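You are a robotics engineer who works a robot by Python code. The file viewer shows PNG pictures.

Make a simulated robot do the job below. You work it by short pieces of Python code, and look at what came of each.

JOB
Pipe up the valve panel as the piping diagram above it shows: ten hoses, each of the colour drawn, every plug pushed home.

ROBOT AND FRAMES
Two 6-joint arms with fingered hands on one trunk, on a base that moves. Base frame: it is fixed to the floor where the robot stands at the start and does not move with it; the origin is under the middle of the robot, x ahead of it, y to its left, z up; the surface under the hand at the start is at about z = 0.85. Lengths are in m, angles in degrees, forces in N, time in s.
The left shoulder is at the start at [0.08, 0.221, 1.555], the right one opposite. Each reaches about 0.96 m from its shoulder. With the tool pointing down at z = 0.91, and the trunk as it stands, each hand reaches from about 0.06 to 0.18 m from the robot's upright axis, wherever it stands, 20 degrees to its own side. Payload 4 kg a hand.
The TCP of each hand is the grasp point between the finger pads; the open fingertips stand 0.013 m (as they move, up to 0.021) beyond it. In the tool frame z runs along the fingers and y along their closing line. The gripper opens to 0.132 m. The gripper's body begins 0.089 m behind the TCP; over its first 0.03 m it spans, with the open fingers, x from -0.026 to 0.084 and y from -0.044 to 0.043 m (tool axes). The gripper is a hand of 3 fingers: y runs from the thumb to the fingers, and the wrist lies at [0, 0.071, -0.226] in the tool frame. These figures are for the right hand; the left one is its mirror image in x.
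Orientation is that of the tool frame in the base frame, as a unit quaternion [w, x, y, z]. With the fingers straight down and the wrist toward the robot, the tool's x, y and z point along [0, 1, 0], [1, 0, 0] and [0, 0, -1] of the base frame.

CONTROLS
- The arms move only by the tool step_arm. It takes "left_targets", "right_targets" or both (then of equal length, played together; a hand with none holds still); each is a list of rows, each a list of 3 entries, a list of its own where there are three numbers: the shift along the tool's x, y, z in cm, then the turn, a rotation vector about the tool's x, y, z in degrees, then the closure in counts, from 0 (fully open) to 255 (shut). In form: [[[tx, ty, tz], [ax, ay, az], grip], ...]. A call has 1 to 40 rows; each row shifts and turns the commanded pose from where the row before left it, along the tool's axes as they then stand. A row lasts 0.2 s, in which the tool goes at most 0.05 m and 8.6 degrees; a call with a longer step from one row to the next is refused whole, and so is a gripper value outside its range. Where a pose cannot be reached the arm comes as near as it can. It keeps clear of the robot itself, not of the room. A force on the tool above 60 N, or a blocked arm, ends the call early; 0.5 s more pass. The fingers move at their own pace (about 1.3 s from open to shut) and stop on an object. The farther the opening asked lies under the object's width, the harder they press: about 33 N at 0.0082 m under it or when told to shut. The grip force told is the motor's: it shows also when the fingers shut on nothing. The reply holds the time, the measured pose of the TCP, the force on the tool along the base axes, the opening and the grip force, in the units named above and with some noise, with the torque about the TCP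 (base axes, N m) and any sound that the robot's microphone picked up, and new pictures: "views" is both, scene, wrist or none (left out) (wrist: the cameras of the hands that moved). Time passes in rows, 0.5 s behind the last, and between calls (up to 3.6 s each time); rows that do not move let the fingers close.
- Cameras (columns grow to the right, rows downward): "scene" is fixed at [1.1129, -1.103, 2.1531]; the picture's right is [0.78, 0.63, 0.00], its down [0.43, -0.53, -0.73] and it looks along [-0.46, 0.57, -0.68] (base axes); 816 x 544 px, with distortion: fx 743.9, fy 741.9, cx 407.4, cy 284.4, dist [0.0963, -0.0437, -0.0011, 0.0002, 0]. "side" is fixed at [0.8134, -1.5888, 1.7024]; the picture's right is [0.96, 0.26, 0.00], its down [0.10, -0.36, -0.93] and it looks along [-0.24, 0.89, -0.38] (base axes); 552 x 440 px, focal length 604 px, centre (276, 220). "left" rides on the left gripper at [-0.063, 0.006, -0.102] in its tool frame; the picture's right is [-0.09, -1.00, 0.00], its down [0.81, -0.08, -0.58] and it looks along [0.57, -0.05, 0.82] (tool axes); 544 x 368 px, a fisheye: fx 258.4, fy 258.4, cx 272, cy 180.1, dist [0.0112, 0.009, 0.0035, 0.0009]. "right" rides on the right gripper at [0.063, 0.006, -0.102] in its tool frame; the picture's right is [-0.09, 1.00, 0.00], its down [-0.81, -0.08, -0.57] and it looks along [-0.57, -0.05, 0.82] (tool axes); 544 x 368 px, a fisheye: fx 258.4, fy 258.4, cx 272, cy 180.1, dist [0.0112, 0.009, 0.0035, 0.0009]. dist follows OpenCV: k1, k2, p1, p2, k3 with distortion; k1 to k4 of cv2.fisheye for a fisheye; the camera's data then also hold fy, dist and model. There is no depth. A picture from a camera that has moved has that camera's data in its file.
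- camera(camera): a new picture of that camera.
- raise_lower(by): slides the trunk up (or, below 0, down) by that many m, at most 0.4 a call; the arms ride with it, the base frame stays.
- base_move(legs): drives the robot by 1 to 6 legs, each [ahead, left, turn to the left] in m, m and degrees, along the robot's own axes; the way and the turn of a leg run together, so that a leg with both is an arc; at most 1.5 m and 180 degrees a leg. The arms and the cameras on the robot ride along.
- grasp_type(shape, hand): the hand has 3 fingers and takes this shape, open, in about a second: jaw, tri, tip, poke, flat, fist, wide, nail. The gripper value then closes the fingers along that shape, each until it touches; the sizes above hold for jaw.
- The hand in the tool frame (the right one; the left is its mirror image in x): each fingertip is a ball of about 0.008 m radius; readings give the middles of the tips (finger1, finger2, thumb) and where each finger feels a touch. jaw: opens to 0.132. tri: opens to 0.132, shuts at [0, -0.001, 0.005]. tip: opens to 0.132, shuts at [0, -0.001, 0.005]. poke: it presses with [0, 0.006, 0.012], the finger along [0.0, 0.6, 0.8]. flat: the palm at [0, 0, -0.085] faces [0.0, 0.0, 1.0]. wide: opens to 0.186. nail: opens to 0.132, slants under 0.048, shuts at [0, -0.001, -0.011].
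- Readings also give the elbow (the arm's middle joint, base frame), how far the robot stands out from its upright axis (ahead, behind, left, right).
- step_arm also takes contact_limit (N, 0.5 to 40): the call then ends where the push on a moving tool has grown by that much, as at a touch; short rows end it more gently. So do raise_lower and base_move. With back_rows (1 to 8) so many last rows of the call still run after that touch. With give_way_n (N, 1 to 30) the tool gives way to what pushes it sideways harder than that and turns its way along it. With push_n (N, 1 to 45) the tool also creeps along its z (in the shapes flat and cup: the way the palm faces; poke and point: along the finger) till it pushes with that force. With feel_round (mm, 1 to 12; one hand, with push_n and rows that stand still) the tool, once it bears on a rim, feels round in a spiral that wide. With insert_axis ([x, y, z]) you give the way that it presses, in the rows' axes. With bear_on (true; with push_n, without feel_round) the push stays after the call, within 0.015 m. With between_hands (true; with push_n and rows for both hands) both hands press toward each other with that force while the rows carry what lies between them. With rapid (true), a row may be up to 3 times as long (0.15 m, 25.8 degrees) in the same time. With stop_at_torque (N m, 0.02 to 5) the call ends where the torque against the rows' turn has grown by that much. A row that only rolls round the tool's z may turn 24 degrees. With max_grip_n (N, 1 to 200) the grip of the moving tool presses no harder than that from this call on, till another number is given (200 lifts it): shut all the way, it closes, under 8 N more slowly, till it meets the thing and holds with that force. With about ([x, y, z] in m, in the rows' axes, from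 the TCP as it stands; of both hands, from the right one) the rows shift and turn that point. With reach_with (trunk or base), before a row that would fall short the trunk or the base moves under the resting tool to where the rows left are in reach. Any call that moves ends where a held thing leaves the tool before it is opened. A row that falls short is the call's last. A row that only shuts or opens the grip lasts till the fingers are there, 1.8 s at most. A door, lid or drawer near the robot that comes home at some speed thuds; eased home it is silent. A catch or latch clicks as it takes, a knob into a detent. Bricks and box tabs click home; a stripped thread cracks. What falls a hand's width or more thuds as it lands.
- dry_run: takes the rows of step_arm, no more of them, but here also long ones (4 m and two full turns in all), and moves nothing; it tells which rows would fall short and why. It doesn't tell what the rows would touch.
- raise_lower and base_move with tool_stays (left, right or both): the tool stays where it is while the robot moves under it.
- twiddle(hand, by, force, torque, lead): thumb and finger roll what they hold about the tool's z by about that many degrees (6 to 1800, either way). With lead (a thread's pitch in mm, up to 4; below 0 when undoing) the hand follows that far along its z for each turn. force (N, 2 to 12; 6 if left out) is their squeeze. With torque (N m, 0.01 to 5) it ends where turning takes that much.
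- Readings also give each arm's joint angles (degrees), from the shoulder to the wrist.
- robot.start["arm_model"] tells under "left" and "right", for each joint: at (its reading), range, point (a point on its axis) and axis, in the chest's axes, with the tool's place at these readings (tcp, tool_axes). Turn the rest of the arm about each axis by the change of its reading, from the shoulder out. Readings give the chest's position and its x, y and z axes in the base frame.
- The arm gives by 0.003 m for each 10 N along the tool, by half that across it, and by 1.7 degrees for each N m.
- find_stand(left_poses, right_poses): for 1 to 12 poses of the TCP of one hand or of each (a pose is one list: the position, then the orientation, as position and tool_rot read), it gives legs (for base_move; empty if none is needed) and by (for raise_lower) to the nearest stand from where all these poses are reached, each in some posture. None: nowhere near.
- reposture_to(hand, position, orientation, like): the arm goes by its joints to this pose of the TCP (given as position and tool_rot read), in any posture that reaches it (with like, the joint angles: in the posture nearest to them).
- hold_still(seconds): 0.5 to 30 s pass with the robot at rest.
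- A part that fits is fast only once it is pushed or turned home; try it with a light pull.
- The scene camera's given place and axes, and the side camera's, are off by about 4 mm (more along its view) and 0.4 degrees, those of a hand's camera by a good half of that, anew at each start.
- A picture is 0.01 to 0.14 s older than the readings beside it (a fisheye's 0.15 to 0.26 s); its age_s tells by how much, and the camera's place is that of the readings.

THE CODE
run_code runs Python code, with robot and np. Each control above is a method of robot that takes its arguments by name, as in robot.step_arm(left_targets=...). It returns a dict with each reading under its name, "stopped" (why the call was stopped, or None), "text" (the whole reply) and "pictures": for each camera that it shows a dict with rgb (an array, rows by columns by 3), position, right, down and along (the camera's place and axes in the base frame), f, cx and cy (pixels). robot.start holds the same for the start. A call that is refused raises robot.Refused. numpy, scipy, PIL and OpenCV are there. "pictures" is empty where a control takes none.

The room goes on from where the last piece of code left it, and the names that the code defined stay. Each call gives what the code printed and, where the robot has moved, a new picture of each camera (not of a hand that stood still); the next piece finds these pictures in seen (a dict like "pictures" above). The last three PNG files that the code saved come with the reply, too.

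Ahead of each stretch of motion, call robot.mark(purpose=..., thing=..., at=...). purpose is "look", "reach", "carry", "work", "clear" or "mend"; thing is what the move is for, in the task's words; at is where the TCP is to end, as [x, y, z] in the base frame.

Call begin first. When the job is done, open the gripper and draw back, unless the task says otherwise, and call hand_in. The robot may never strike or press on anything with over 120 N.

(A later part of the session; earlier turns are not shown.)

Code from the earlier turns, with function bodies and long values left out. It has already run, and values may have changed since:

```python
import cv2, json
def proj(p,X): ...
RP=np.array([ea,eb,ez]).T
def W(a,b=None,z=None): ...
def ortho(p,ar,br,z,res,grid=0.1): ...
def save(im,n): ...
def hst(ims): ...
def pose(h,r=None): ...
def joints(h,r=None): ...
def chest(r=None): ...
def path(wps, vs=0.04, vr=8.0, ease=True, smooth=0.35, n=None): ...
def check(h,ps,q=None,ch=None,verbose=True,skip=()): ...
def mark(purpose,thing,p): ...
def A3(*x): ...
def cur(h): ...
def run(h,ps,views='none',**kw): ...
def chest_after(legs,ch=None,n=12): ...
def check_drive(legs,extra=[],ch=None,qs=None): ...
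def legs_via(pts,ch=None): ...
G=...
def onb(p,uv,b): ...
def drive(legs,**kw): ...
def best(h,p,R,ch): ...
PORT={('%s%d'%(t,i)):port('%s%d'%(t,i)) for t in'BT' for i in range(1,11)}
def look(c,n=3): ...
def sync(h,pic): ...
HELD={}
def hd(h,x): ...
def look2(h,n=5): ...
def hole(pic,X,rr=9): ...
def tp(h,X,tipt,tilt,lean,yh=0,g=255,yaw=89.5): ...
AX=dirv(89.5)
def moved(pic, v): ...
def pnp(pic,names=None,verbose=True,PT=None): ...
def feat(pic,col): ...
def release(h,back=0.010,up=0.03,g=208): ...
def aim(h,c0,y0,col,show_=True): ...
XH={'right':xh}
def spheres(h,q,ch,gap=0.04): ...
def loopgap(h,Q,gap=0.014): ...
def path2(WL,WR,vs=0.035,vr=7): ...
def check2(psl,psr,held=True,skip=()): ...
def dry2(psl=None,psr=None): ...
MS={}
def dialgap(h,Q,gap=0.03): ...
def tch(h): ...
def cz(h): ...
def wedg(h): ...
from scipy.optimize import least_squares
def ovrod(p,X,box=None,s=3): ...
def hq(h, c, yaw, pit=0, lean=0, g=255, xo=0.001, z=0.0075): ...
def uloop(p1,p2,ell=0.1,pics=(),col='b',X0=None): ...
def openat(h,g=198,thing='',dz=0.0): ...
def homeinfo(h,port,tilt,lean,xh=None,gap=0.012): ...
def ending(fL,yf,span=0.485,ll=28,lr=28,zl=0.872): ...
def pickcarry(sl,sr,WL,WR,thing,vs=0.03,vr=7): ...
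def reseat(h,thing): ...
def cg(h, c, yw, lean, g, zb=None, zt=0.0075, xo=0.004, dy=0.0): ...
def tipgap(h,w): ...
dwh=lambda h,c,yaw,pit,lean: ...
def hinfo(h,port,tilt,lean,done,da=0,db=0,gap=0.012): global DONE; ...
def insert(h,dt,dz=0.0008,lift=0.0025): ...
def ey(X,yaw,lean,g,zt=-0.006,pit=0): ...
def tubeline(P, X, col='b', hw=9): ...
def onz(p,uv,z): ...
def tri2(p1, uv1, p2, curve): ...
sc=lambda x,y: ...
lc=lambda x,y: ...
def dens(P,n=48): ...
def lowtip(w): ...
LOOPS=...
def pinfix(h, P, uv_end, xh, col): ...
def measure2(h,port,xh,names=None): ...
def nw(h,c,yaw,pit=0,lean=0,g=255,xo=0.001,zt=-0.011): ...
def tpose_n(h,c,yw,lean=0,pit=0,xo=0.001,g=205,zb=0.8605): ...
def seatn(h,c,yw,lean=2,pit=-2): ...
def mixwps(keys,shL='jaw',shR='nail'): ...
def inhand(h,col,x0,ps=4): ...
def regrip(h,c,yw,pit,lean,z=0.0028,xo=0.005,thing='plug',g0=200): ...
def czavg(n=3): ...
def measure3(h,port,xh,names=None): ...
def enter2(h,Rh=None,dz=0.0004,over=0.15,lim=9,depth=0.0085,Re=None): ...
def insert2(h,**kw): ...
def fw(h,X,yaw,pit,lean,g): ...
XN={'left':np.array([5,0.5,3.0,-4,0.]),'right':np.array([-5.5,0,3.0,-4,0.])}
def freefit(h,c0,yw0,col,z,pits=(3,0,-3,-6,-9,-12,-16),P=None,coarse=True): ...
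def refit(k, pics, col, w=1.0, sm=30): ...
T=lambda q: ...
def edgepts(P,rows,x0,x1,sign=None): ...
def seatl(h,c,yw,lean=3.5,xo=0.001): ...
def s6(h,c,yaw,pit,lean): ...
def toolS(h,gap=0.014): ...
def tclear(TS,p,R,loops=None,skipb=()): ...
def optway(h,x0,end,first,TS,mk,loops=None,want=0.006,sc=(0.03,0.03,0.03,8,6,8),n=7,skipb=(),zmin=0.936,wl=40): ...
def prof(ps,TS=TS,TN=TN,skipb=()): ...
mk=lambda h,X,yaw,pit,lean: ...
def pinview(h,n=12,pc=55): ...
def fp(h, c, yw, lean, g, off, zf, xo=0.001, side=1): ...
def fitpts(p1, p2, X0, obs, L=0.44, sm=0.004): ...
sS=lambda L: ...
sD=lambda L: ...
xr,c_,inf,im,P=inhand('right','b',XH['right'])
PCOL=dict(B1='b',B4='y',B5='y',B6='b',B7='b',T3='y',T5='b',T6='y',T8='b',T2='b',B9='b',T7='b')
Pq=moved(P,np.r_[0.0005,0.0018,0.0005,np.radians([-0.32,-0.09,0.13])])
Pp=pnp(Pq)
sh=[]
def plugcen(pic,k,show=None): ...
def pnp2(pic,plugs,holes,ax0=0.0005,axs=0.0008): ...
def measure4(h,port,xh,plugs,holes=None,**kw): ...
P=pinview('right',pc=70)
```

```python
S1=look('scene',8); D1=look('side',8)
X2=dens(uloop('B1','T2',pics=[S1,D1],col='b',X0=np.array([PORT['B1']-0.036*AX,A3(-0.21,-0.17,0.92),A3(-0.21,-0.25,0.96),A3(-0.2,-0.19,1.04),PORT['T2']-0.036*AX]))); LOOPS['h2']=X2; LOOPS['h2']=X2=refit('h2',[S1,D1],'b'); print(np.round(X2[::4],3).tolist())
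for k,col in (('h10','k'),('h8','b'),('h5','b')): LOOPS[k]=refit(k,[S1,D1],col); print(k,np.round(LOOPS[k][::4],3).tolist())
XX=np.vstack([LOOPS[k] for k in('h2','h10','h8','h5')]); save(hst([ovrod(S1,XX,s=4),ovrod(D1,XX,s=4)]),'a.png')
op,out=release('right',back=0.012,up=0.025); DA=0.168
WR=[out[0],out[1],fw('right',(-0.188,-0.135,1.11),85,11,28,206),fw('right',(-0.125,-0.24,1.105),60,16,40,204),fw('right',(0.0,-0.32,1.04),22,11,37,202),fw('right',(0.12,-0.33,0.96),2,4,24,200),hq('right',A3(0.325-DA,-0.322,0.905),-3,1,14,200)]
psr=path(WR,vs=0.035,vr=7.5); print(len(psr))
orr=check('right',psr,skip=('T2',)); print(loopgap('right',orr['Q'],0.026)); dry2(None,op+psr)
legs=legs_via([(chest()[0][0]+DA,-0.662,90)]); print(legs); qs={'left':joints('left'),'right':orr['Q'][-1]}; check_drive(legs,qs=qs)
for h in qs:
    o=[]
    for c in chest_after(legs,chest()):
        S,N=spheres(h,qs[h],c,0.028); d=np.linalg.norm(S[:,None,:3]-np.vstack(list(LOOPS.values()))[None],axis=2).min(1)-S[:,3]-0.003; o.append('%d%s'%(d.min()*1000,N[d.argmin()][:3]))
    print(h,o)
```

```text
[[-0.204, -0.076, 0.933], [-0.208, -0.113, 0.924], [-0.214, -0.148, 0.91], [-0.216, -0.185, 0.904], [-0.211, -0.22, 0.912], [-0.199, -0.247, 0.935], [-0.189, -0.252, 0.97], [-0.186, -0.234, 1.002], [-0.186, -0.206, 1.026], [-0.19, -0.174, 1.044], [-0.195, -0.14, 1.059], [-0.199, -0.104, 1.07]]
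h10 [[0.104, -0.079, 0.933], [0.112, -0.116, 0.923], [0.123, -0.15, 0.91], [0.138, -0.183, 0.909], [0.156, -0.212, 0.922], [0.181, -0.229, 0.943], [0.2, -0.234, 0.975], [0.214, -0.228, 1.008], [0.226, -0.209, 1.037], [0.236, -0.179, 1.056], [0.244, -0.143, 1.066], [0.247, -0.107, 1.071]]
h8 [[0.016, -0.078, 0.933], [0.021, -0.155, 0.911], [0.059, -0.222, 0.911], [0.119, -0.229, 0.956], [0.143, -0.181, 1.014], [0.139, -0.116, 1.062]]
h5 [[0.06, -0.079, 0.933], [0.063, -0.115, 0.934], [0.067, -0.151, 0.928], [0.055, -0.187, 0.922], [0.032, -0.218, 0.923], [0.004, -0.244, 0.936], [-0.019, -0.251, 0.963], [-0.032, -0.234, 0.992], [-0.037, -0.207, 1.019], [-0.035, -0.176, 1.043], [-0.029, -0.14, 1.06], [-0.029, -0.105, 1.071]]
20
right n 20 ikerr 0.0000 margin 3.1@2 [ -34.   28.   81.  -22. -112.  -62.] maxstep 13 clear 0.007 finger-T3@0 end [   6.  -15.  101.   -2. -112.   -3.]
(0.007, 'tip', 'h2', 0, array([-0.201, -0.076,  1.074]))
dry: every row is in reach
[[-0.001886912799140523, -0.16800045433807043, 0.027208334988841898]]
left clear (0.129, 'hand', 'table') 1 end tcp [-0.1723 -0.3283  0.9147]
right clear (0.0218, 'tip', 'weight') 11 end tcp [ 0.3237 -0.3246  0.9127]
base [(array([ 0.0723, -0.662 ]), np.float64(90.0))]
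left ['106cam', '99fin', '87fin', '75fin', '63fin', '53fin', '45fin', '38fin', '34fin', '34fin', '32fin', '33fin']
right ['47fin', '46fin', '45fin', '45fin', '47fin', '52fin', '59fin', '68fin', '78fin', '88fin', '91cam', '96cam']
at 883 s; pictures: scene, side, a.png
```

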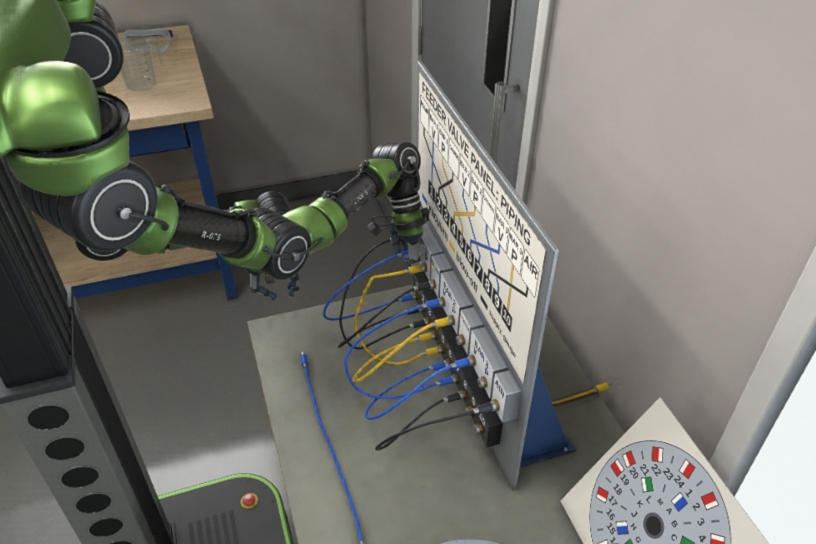

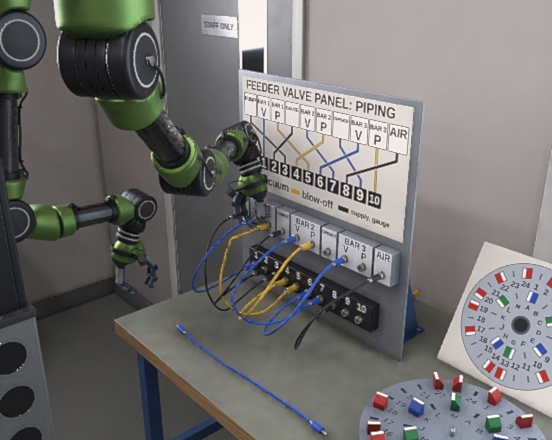

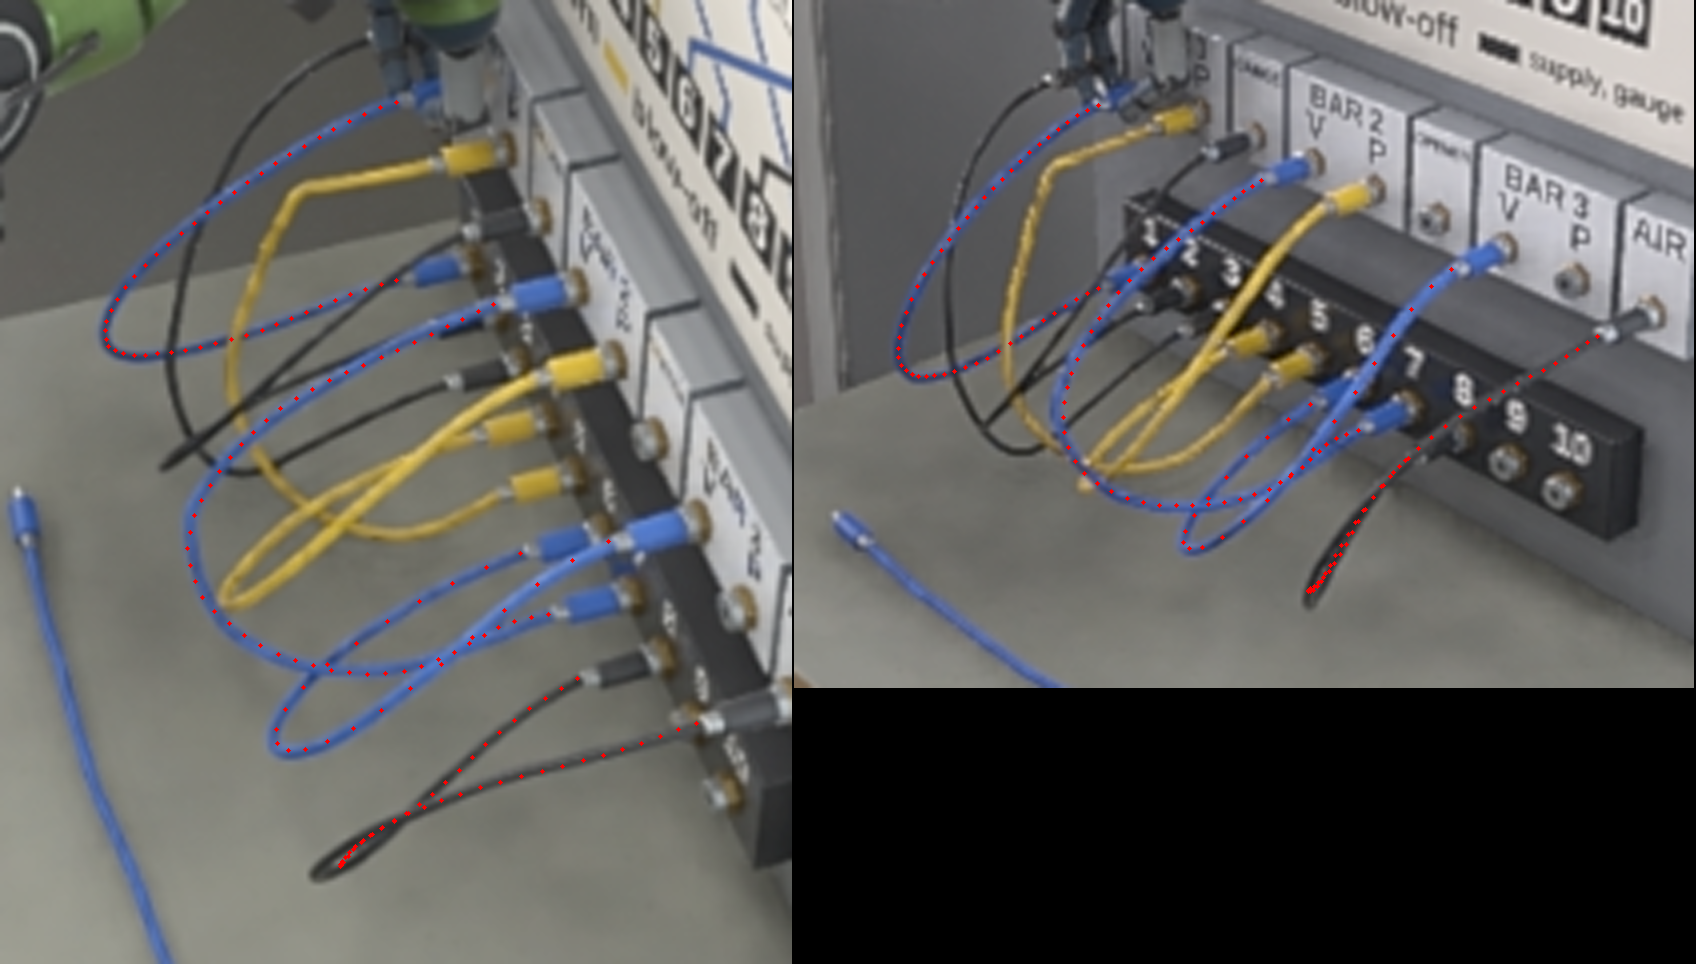

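```python
psr=path(WR,vs=0.03,vr=7.5)
if dry2(None,op+psr):
    mark('clear','blue hose, plug in BAR 1 V',psr[4][0]); r=run('right',op+psr[:5],max_grip_n=13); print(r['stopped'])
    if not r['stopped']:
        mark('reach','last blue hose, both plugs',A3(0.324,-0.325,0.912)); r=run('right',psr[5:]); print(r['stopped'])
        if not r['stopped']:
            r=drive(legs); print(r['stopped'],chest()[0],pose('left')[0],pose('right')[0])
cL,yL,imL=aim('left',(-0.164,-0.315),175,'b'); cR,yR,imR=aim('right',(0.325,-0.314),-3,'b'); save(hst([imL,imR]),'a.png')
```

```text
dry: every row is in reach
None
None
None [ 0.0675 -0.6645  1.5849] [-0.1772 -0.3259  0.9156] [ 0.3164 -0.3252  0.9111]
left plug [-0.1621 -0.3144  0.857 ] 175.0 bloom 0.34 rms 0.16 tool [-13.3  -1.3  59.5]
right plug [ 0.3256 -0.3128  0.857 ] -3.1 bloom 0.55 rms 0.25 tool [-8.4 -1.  58.4]
at 892 s; pictures: scene, right, left, side, a.png
```

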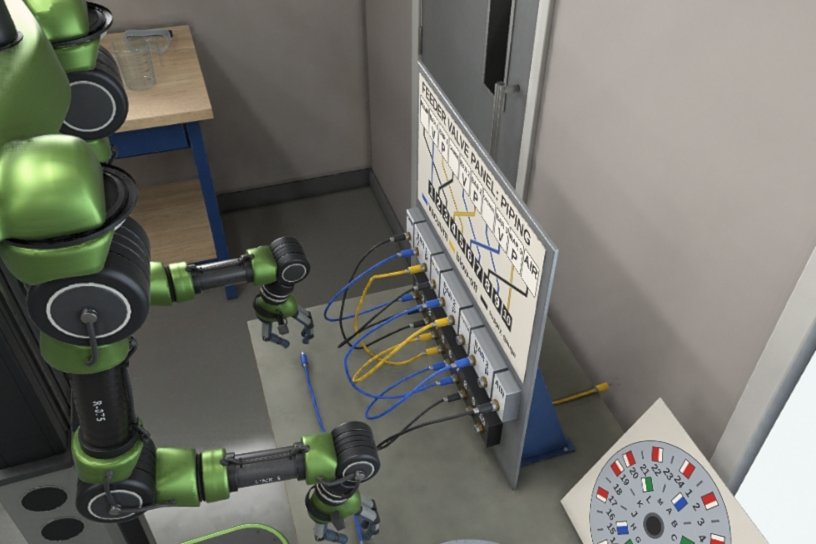

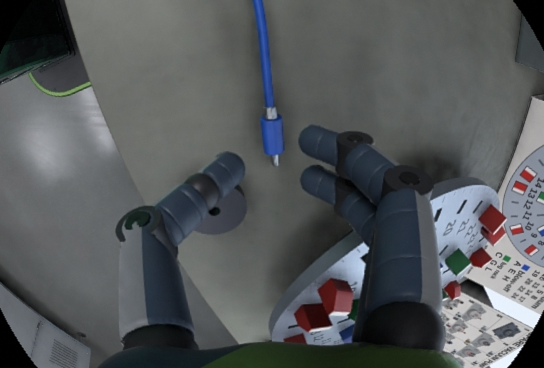

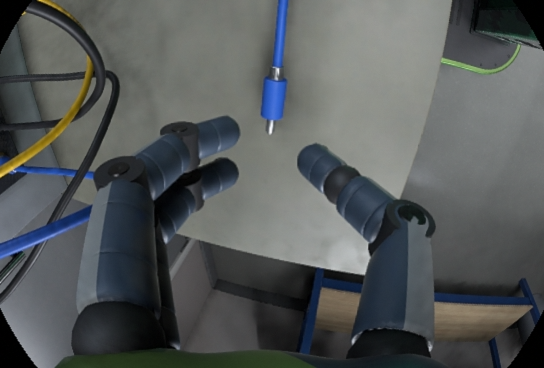

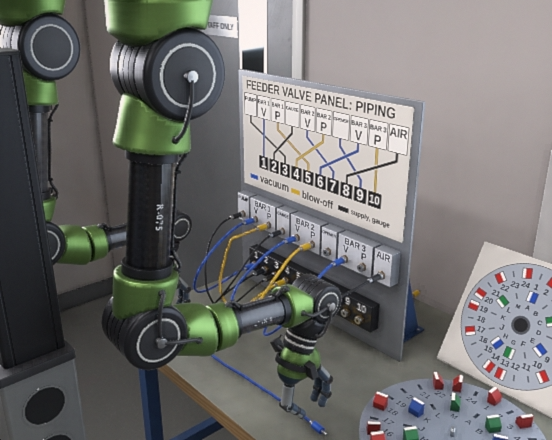

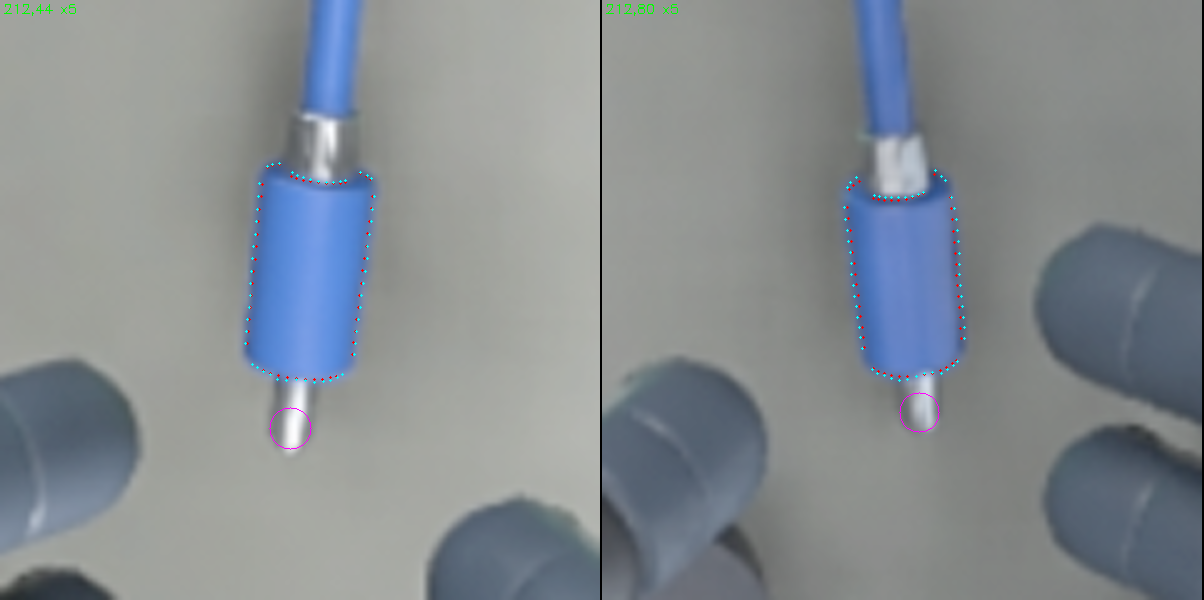

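```python
sl=seatl('left',cL,yL,lean=3.5); sr=seatl('right',cR,yR,lean=3.5); n=max(len(sl),len(sr))
sl=path([cur('left'),sl[-3]],vs=0.01,ease=False,n=n-2)+sl[-2:]; sr=path([cur('right'),sr[-3]],vs=0.01,ease=False,n=n-2)+sr[-2:]
WL=[s6('left',(-0.163,-0.325,0.8600),179,1,6),s6('left',(-0.167,-0.362,0.8618),191,1,14),s6('left',(-0.171,-0.40,0.8622),204,1,23),s6('left',(-0.172,-0.4185,0.8608),210,0,27),s6('left',(-0.172,-0.4228,0.8588),212,-1,28)]
WR=[s6('right',(0.324,-0.323,0.8600),-5,1,6),s6('right',(0.312,-0.362,0.8618),-14,1,14),s6('right',(0.297,-0.403,0.8622),-25,1,23),s6('right',(0.289,-0.424,0.8608),-31,0,27),s6('right',(0.288,-0.4285,0.8588),-33,-1,28)]
pl,pr=path2([sl[-1]]+WL,[sr[-1]]+WR,vs=0.02,vr=6); ol,orr=check2(sl+pl,sr+pr,held=False); dry2(sl+pl,sr+pr)
print([float(round(np.linalg.norm(a[0]-b[0]),3)) for a,b in zip(pl,pr)])
print([c for c in orr['C'][5::2]])
```

```text
left n 18 ikerr 0.0000 margin 1.5@6 [  -0.   -5.   82.   -4. -114.   -5.] maxstep 5 clear 0.080 hand-table@13 end [ -1. -35. 104.   7. -79.  31.]
right n 18 ikerr 0.0000 margin 1.7@6 [   6.   -4.   81.   -3. -113.   -3.] maxstep 9 clear 0.005 finger-weight@10 end [-11. -35. 104.   9. -77.  41.]
arms ((np.float64(0.212), 'shoulder', 'shoulder'), 0) loops (0.028, 'finger', 'h2', 6, array([-0.193, -0.252,  0.951])) (0.051, 'wrist', 'h10', 6, array([ 0.232, -0.195,  1.048]))
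left row max 1.4 cm 5.1 deg; right row max 1.7 cm 5.1 deg; 
dry: every row is in reach
[0.486, 0.487, 0.485, 0.481, 0.478, 0.474, 0.47, 0.466, 0.46, 0.458, 0.458]
[(0.0126, 'finger', 'weight'), (0.0128, 'finger', 'weight'), (0.0065, 'tip', 'weight'), (0.0086, 'finger', 'weight'), (0.0171, 'finger', 'weight'), (0.0291, 'finger', 'weight'), (0.0349, 'finger', 'weight')]
at 892 s; pictures: scene, side
```

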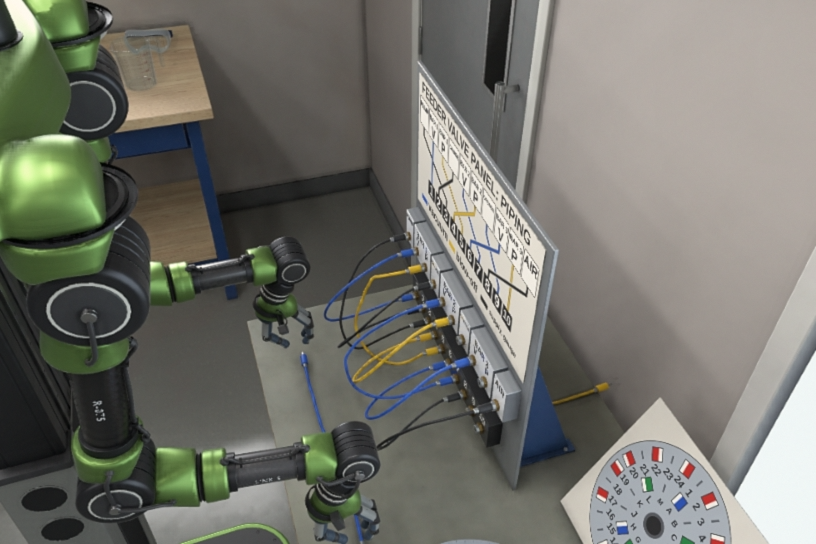

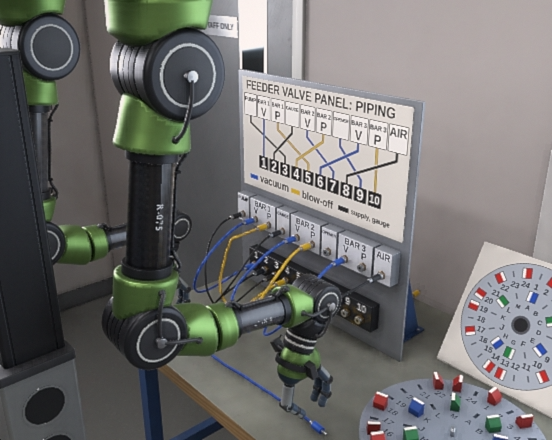

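```python
WL=[s6('left',(-0.169,-0.323,0.8600),179,1,6),s6('left',(-0.179,-0.361,0.8618),191,1,14),s6('left',(-0.181,-0.40,0.8622),204,1,23),s6('left',(-0.179,-0.4185,0.8608),210,0,27),s6('left',(-0.179,-0.4228,0.8588),212,-1,28)]
WR=[s6('right',(0.318,-0.321,0.8600),-5,1,6),s6('right',(0.300,-0.361,0.8618),-14,1,14),s6('right',(0.287,-0.403,0.8622),-25,1,23),s6('right',(0.282,-0.424,0.8608),-31,0,27),s6('right',(0.281,-0.4285,0.8588),-33,-1,28)]
pl,pr=path2([sl[-1]]+WL,[sr[-1]]+WR,vs=0.02,vr=6); ol,orr=check2(sl+pl,sr+pr,held=False); print(dialgap('right',orr['Q']))
if dry2(sl+pl,sr+pr) and orr['clear']>0.009: r=pickcarry(sl,sr,WL,WR,'last blue hose',vs=0.02,vr=6)
```

```text
left n 18 ikerr 0.0000 margin 1.5@6 [  -0.   -5.   82.   -4. -114.   -5.] maxstep 6 clear 0.080 hand-table@13 end [  3. -35. 104.   7. -79.  28.]
right n 18 ikerr 0.0000 margin 1.7@6 [   6.   -4.   81.   -3. -113.   -3.] maxstep 8 clear 0.013 finger-weight@5 end [-14. -35. 104.  10. -77.  44.]
arms ((np.float64(0.212), 'shoulder', 'shoulder'), 0) loops (0.028, 'finger', 'h2', 6, array([-0.193, -0.252,  0.951])) (0.051, 'wrist', 'h10', 6, array([ 0.232, -0.195,  1.048]))
left row max 1.5 cm 5.1 deg; right row max 1.6 cm 5.1 deg; 
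(0.05, 'finger', 6)
dry: every row is in reach
left gap 12.0 gf 7.9 tips [[14.4, 5.0], [14.3, 5.8], [-11.7, 3.1]] d [[1.5, -6.5, 1.6], [0.0, -6.4, 1.7], [-0.1, 5.8, 2.0]]  
right gap 11.8 gf 8.1 tips [[13.1, 5.0], [12.1, 5.2], [-14.6, 2.9]] d [[-0.1, -6.7, 1.2], [0.8, -6.5, 1.4], [0.7, 6.6, 1.2]]  
wedge 16.7 10.7 [0.861  0.8606 0.8615] [0.8605 0.8606 0.8611]
left p [-0.1778 -0.4258  0.8661] F [-0.3605  0.0056  4.1   ] M [ 0.0331 -0.0144  0.01  ] gap 0.0091 gf 4.8 q [  3.9 -35.1 104.1   6.2 -79.1  25.9]
right p [ 0.2803 -0.4272  0.869 ] F [1.1768 0.7584 4.1   ] M [ 0.0385 -0.0228  0.01  ] gap 0.0074 gf 6.8 q [-15.5 -35.3 104.7   9.5 -76.1  45.1]
t 899.4 chest [ 0.0722 -0.6663  1.5844] {'stopped': 'stopped in row 11 (right hand): the held thing left the tool; the commanded pose is now the measured one', 'left_touch': [[-0.0106, 0.0072, 0.0074], [0.011, 0.0062, 0.0081], [-0.0006, -0.0041, 0.006]], 'right_touch': [[0.0104, 0.0069, 0.0106], [-0.007, 0.0071, 0.0121], [-0.0002, -0.0029, 0.0089]], "left joints allow a turn about the tool's z of": [220.0, -20.0], "right joints allow a turn about the tool's z of": [90.0, -250.0], 'stopped in row 11 (right hand)': 'the held thing left the tool; the commanded pose is now the measured one'}
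left gap 9.1 gf 4.8 tips [[12.9, 3.4], [13.5, 3.9], [-10.4, 4.3]] d [[1.6, -5.7, 4.0], [-0.5, -7.3, 4.2], [-1.1, 6.3, 1.7]]  stopped in row 11 (right hand): the held thing left the tool; the commanded pose is now the measured one
right gap 7.4 gf 6.8 tips [[9.9, 3.5], [11.0, 5.3], [-6.7, 3.5]] d [[-2.1, -3.0, 7.1], [4.8, -3.9, 6.8], [-0.6, 3.8, 5.4]]  stopped in row 11 (right hand): the held thing left the tool; the commanded pose is now the measured one
23.79381732029818 59.2475762818725
at 899 s; pictures: scene, right, left, side
```

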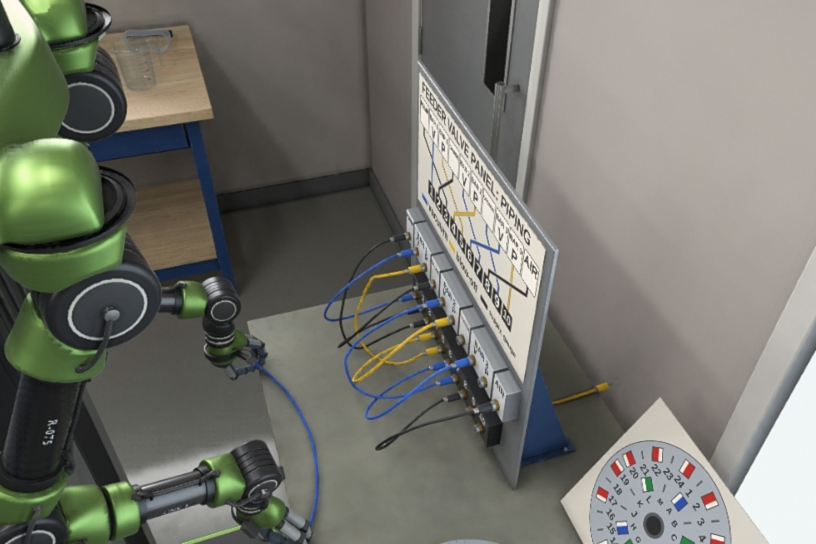

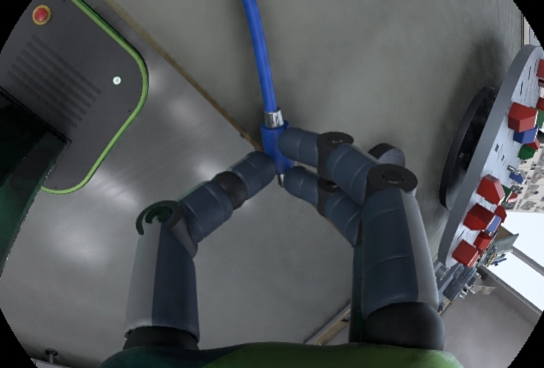

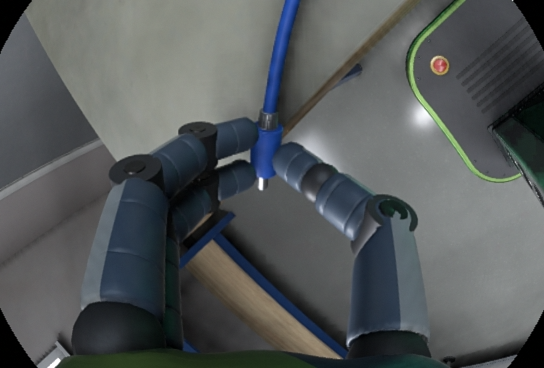

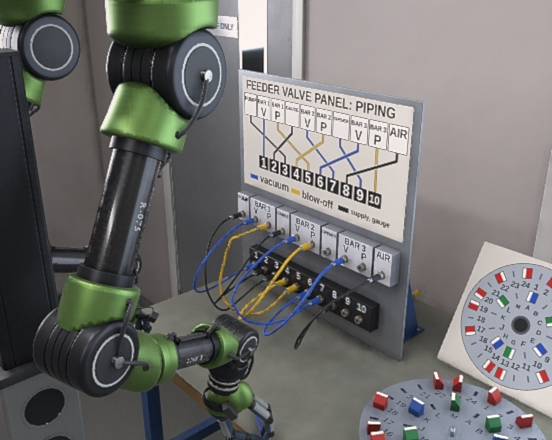

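```python
xl,cl_,inf,imL,PL=inhand('left','b',[1,0,10,0,0])
r=run('right',openat('right',202,'blue hose, right plug',dz=0.0005)); print(r['stopped'],np.round(np.array(r['right_contact_force'])@RP,1))
PR=look2('right',6); cR,yR,pR,im=freefit('right',A3(0.279,-0.420,0.857),-28,'b',0.8568,P=PR); save(hst([imL,im]),'a.png')
save(hst([ortho(PL,(-0.23,-0.13),(-0.46,-0.38),0.850,0.0002,0.02),ortho(PR,(0.23,0.33),(-0.46,-0.38),0.850,0.0002,0.02)]),'b.png')
```

```text
left tool [-1.5  1.8  9.9 -0.7  4.4] bloom 0.31 rms 0.36 plug [-0.1797 -0.4194  0.8584] yaw -149.8 pitch -5.0
None [ 0.2 -0.5  0. ]
[(3, 0.58, np.float64(-0.04)), (0, 0.38, np.float64(0.2)), (-3, 0.26, np.float64(0.51)), (-6, 0.4, np.float64(0.83)), (-9, 0.64, np.float64(1.15)), (-12, 0.82, np.float64(1.5)), (-16, 0.9, np.float64(2.26))]
right plug [ 0.2806 -0.4136  0.8568] yaw -24.3 pit -3 bloom 0.51 tool [ 4.5  3.2 15.5]
at 901 s; pictures: scene, right, side, a.png, b.png
```

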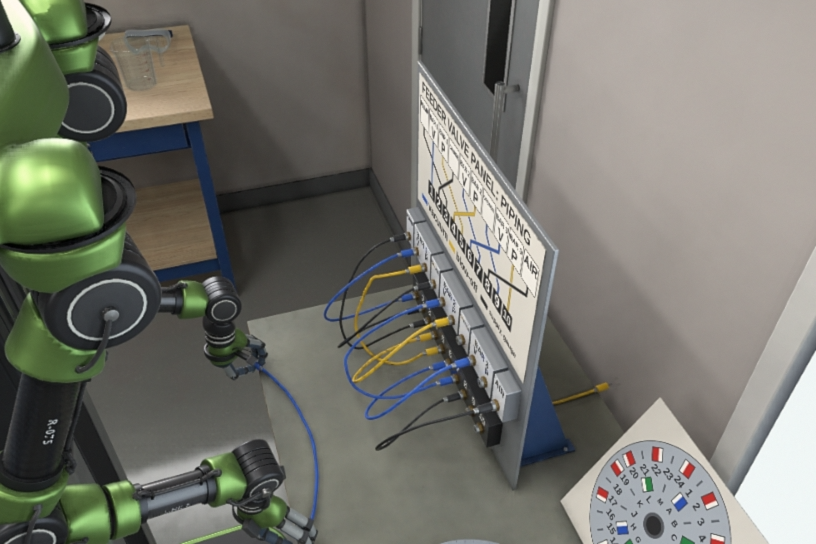

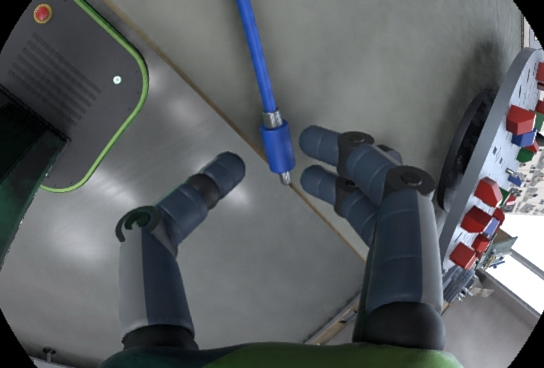

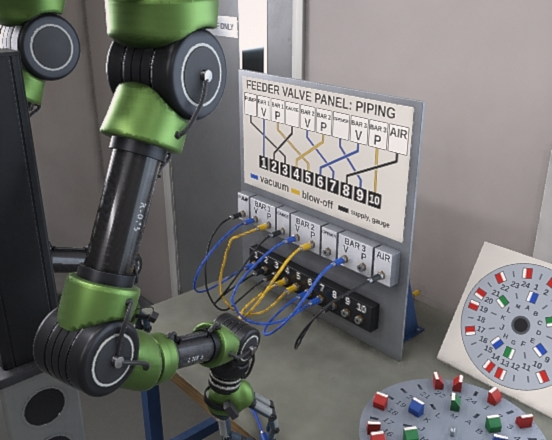

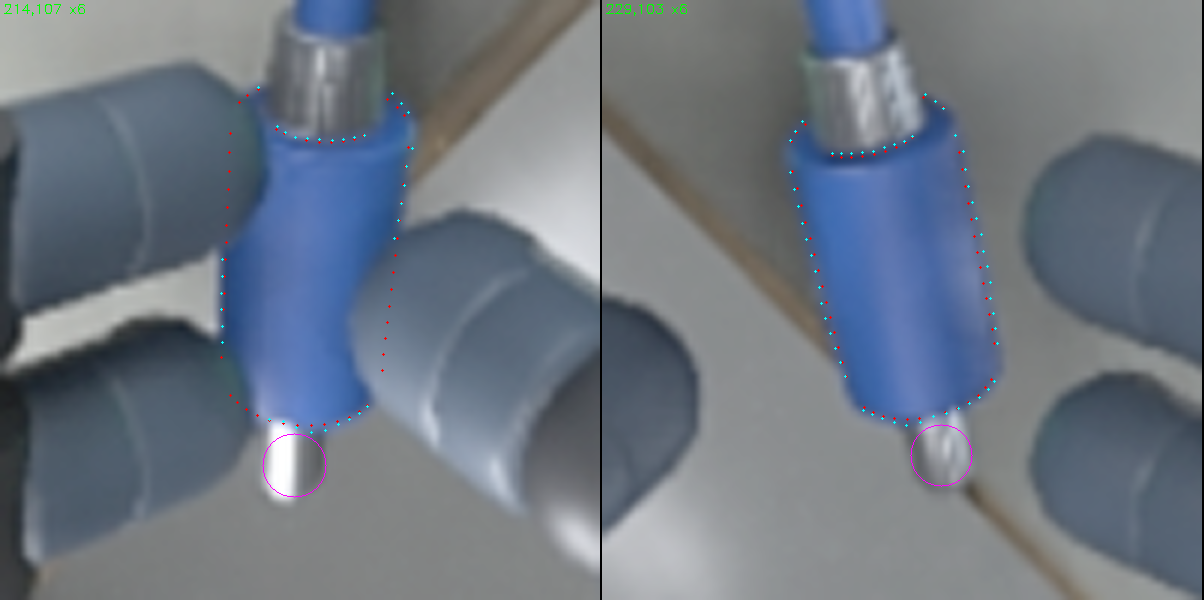

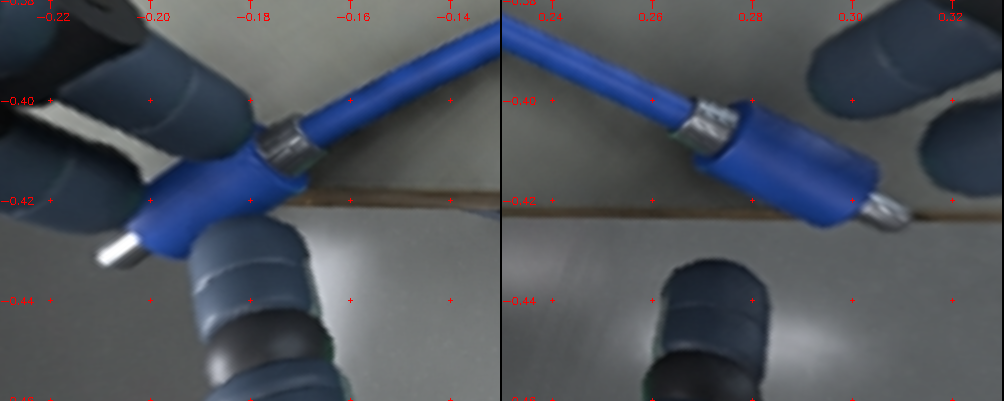

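```python
c1=cR+A3(-0.0035,-0.0115,0)
wps=[cur('right'),fp('right',cR,-25,28,204,0.0165,0.8630,xo=0.003),fp('right',(cR+c1)/2,-27,28,206,0.0142,0.8618,xo=0.003),fp('right',c1,-28,28,206,0.0142,0.8618,xo=0.003)]
ps=path(wps,vs=0.004,vr=4); print([tipgap('right',w).tolist() for w in ps])
if min(tipgap('right',w).min() for w in ps)>8.5:
    mark('mend','blue hose, right plug to the edge',ps[-1][0]); r=run('right',ps); print(r['stopped'],np.round(np.array(r['right_contact_force'])@RP,1)); tch('right')
    cR,yR,pR,im=freefit('right',c1,-28,'b',0.8568); save(im,'a.png')
```

```text
[[23.8, 23.4, 17.4], [21.7, 21.4, 15.7], [18.8, 18.7, 13.6], [15.9, 16.0, 11.7], [13.3, 13.7, 10.6], [12.2, 12.7, 12.4], [11.7, 12.1, 15.4], [11.5, 12.0, 18.5], [11.5, 12.0, 20.8], [11.5, 12.0, 21.8]]
None [-1.4 -0.6  0.1]
right gap 24.1 gf 0.0 tips [[21.4, 5.6], [20.7, 6.3], [-21.7, 3.7]] d [None, None, None]  
[(3, 0.65, np.float64(0.14)), (0, 0.39, np.float64(0.41)), (-3, 0.3, np.float64(0.75)), (-6, 0.56, np.float64(1.12)), (-9, 0.86, np.float64(1.5)), (-12, 1.05, np.float64(1.82)), (-16, 0.9, np.float64(4.6))]
right plug [ 0.2786 -0.4252  0.8568] yaw -27.1 pit -3 bloom 0.75 tool [-3.5  5.2  3.9]
at 904 s; pictures: scene, right, side, a.png
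```

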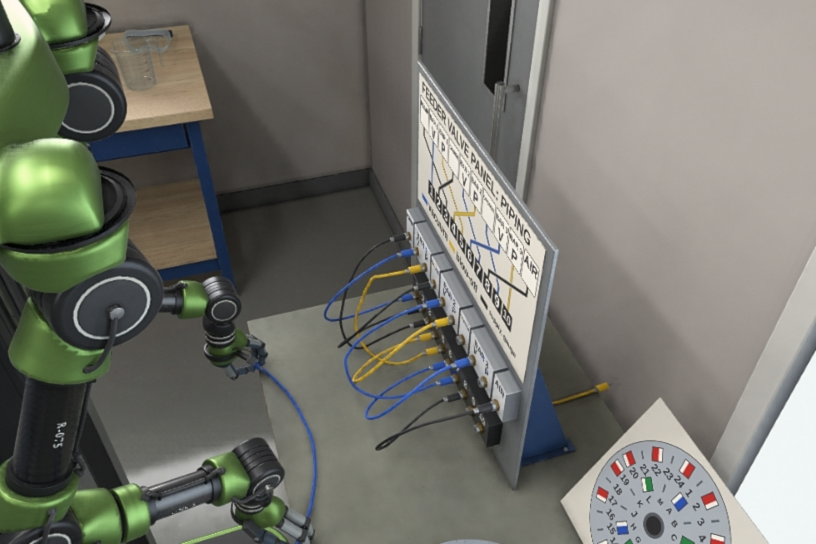

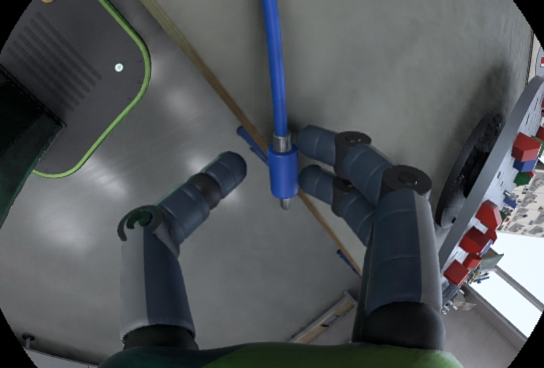

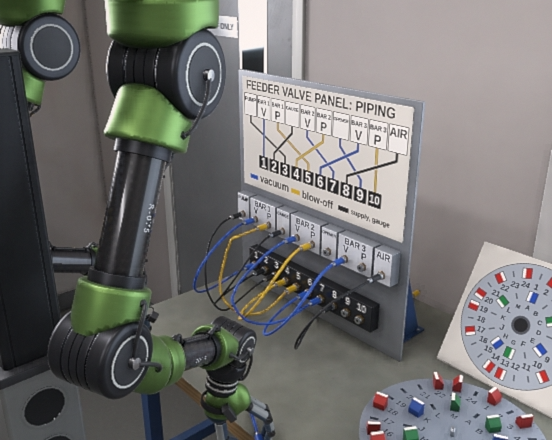

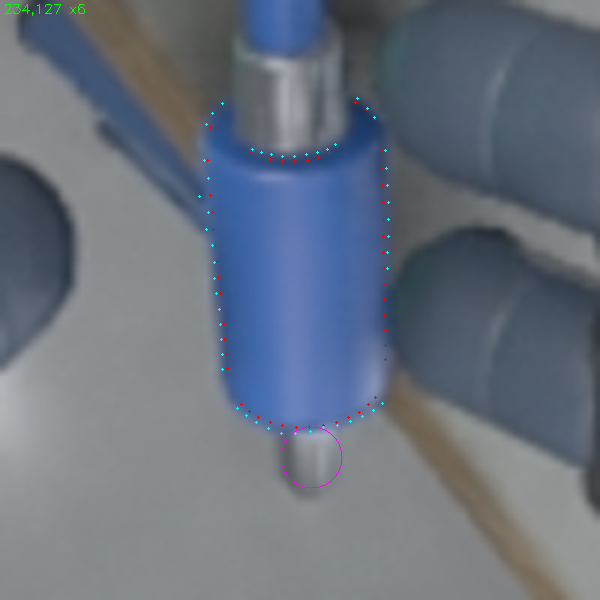

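```python
for lean,tilt in ((14,7),(17,7),(20,7),(24,7),(55,3),(60,0),(60,3),(60,7),(65,3),(70,3)):
    print(lean,tilt,homeinfo('right','B9',tilt,lean))
cc,dd=hd('right',XN['right']); w=tp('right',PORT['B9']+0.013*AX,cc+0.026*dd,3,62,XN['right'][3]); q=best('right',w[0],w[1],chest()); print(np.round(q),dialgap('right',[q]))
for lean in (8,14,18): print('T7',lean,homeinfo('left','T7',2,lean))
```

```text
14 7 (33, (-0.0008, 'hand', 'T8'), (0.002, 'hand', 'h8'))
17 7 (34, (0.0016, 'flange', 'T9'), (0.008, 'hand', 'h8'))
20 7 (35, (0.0017, 'flange', 'T9'), (0.014, 'hand', 'h8'))
24 7 (36, (0.0019, 'flange', 'T9'), (0.005, 'flange', 'h10'))
55 3 (43, (-0.0084, 'flange', 'T10'), (-0.005, 'flange', 'h10'))
60 0 (32, (-0.0137, 'wrist', 'topblk'), (0.01, 'flange', 'h10'))
60 3 (38, (-0.0031, 'wrist', 'topblk'), (0.007, 'flange', 'h10'))
60 7 (44, (0.0034, 'wrist', 'T10'), (0.004, 'wrist', 'h10'))
65 3 (30, (0.0026, 'wrist', 'topblk'), (0.014, 'wrist', 'h10'))
70 3 (12, (0.0105, 'finger', 'botblk'), (0.024, 'wrist', 'h10'))
[   3.   29.   37.   25.  -64. -103.] (0.115, 'wrist', 0)
T7 8 (7, (0.0085, 'finger', 'T6'), (0.02, 'finger', 'h6'))
T7 14 (8, (0.0045, 'finger', 'T6'), (0.017, 'finger', 'h6'))
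T7 18 (9, (0.0021, 'finger', 'T6'), (0.015, 'finger', 'h6'))
at 904 s; pictures: none, as the robot has not moved
```

```python
r=regrip('right',cR,yR-2,4.5,28,z=0.0022,xo=0.0047,thing='blue hose, right plug',g0=206)
if 1.8<cz('right')<4.3:
    r=run('left',openat('left',202,'blue hose, left plug',dz=0.0008)); print(r['stopped'],np.round(np.array(r['left_contact_force'])@RP,1))
    cL,yL,pL,im=freefit('left',cl_,208,'b',0.8572); save(im,'a.png'); tch('right')
```

```text
tipgap [12.2 14.1 14.8] [ 9.8 11.7 10.7] move [1.9 6.3 1.1] 3.5
right gap 12.6 gf 13.4 tips [[13.1, 4.3], [12.8, 5.2], [-13.0, 2.9]] d [[-3.3, -5.2, -2.4], [0.3, -5.9, -1.3], [-0.5, 7.1, -2.2]]  
cz 1.8 wedge -18 F [ 0.3 -0.1  0. ]
at 906 s; pictures: scene, right, side
```

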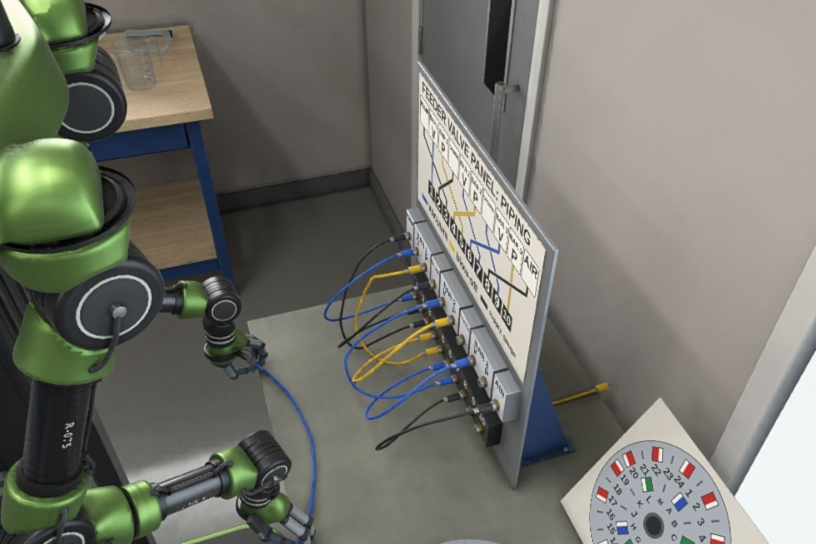

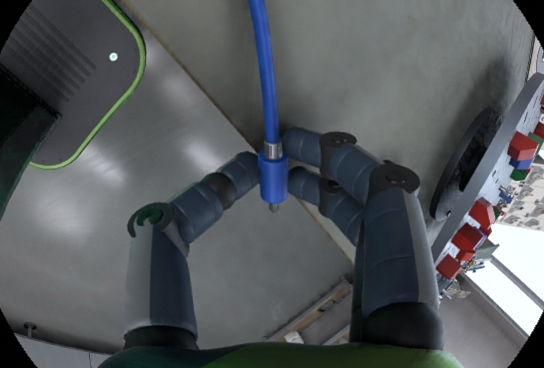

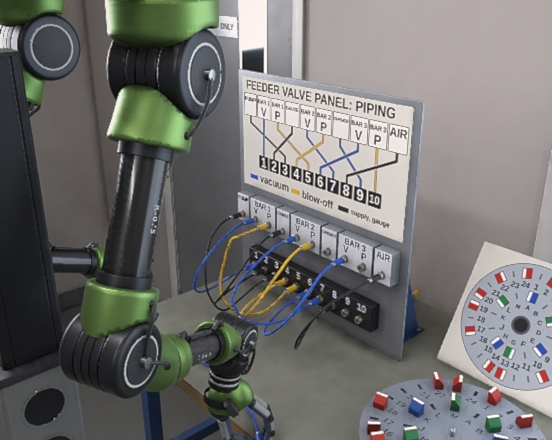

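```python
r=run('left',openat('left',202,'blue hose, left plug',dz=0.0008)); print(r['stopped'],np.round(np.array(r['left_contact_force'])@RP,1)); tch('right'); print(cz('right'),wedg('right'))
cL,yL,pL,im=freefit('left',cl_,208,'b',0.8572); xr,cr_,inf,imR,PR=inhand('right','b',[-5,0,2,0,7]); save(hst([im,imR]),'a.png')
```

```text
None [ 0.7 -1.2  0.1]
right gap 12.5 gf 13.3 tips [[13.1, 4.3], [12.8, 5.2], [-13.0, 2.9]] d [[-3.7, -5.2, -3.0], [0.3, -5.8, -2.3], [-2.1, 5.8, -2.1]]  
1.45 -22.855006319995734
[(3, 0.38, np.float64(0.44)), (0, 0.32, np.float64(0.57)), (-3, 0.44, np.float64(0.7)), (-6, 0.63, np.float64(0.76)), (-9, 0.69, np.float64(0.67)), (-12, 0.48, np.float64(0.51)), (-16, 0.5, np.float64(0.59))]
left plug [-0.1806 -0.4188  0.8572] yaw 207.6 pit 0 bloom 0.57 tool [-0.2  1.5 12.8]
right tool [-5.  -0.2  1.9 -3.2  6.6] bloom 0.49 rms 0.39 plug [ 0.2806 -0.4255  0.8584] yaw -29.0 pitch -2.7
at 908 s; pictures: scene, left, side, a.png
```

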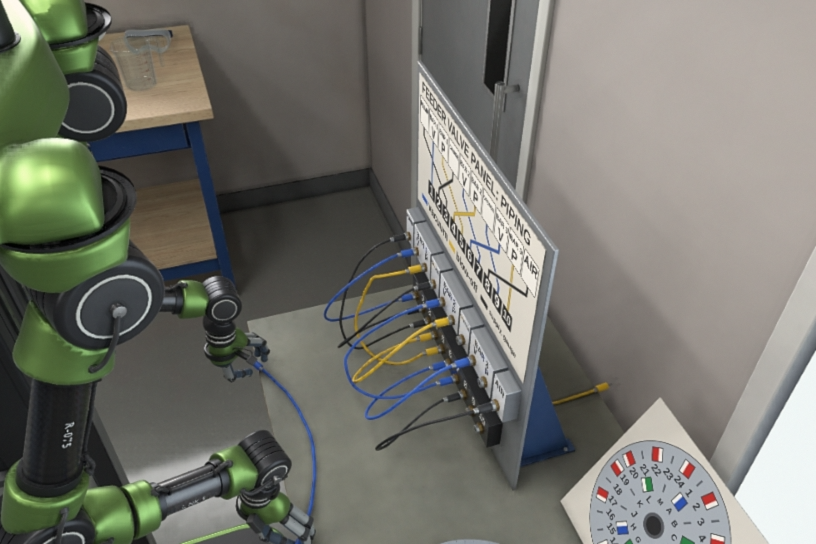

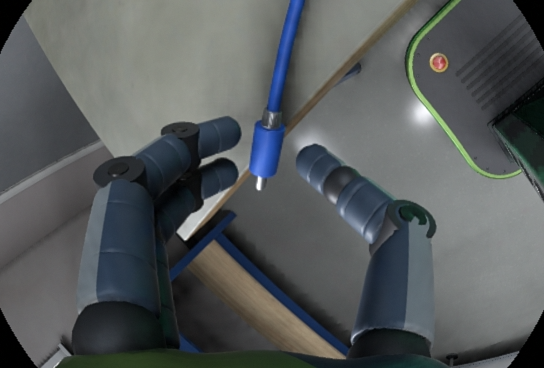

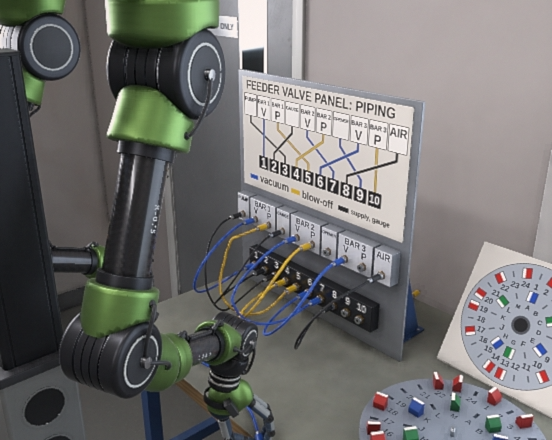

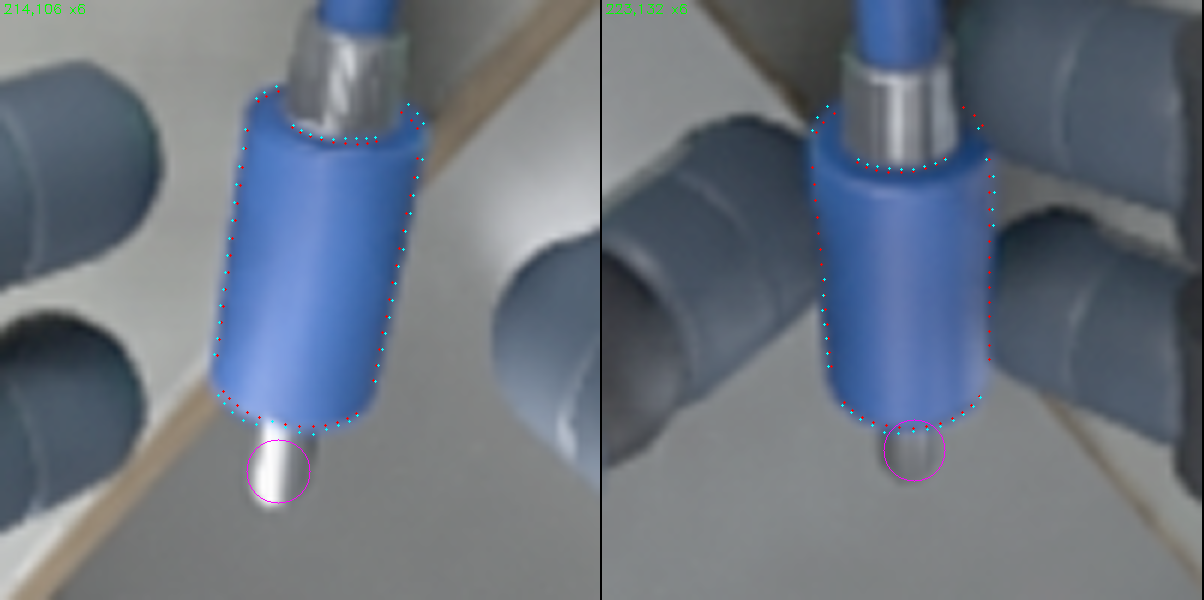

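```python
r=regrip('left',cL,yL+2,1.5,28,z=0.0029,xo=0.0047,thing='blue hose, left plug'); tch('right'); print(cz('right'),wedg('right'))
xl,cl_,inf,imL,PL=inhand('left','b',[5,0,2.8,0,2]); xr,cr_,inf,imR,PR=inhand('right','b',xr); save(hst([imL,imR]),'a.png')
```

```text
tipgap [15.5 14.9  9.5] [12.3 11.7  4.3] move [ 0.8  8.4 -7.6] 2.8
left gap 12.3 gf 9.2 tips [[11.5, 3.9], [13.1, 4.8], [-12.9, 2.9]] d [[4.5, -3.9, -1.3], [-1.6, -6.3, -0.9], [0.6, 5.7, 1.0]]  
cz 3.6 wedge -2 F [-0.3 -1.2 -0.7]
right gap 12.5 gf 13.0 tips [[13.1, 4.3], [12.8, 5.2], [-13.0, 2.9]] d [[-4.0, -5.1, -2.8], [1.2, -5.6, -2.1], [-1.1, 6.1, -2.3]]  
1.45 -22.66037867126056
left tool [ 8.1  0.3  2.7 -2.5  3.8] bloom 0.76 rms 0.47 plug [-0.1827 -0.4192  0.858 ] yaw -149.8 pitch -3.2
right tool [-5.  -0.2  1.8 -3.1  6.5] bloom 0.45 rms 0.4 plug [ 0.2806 -0.4256  0.8584] yaw -29.1 pitch -2.6
at 911 s; pictures: scene, left, side, a.png
```

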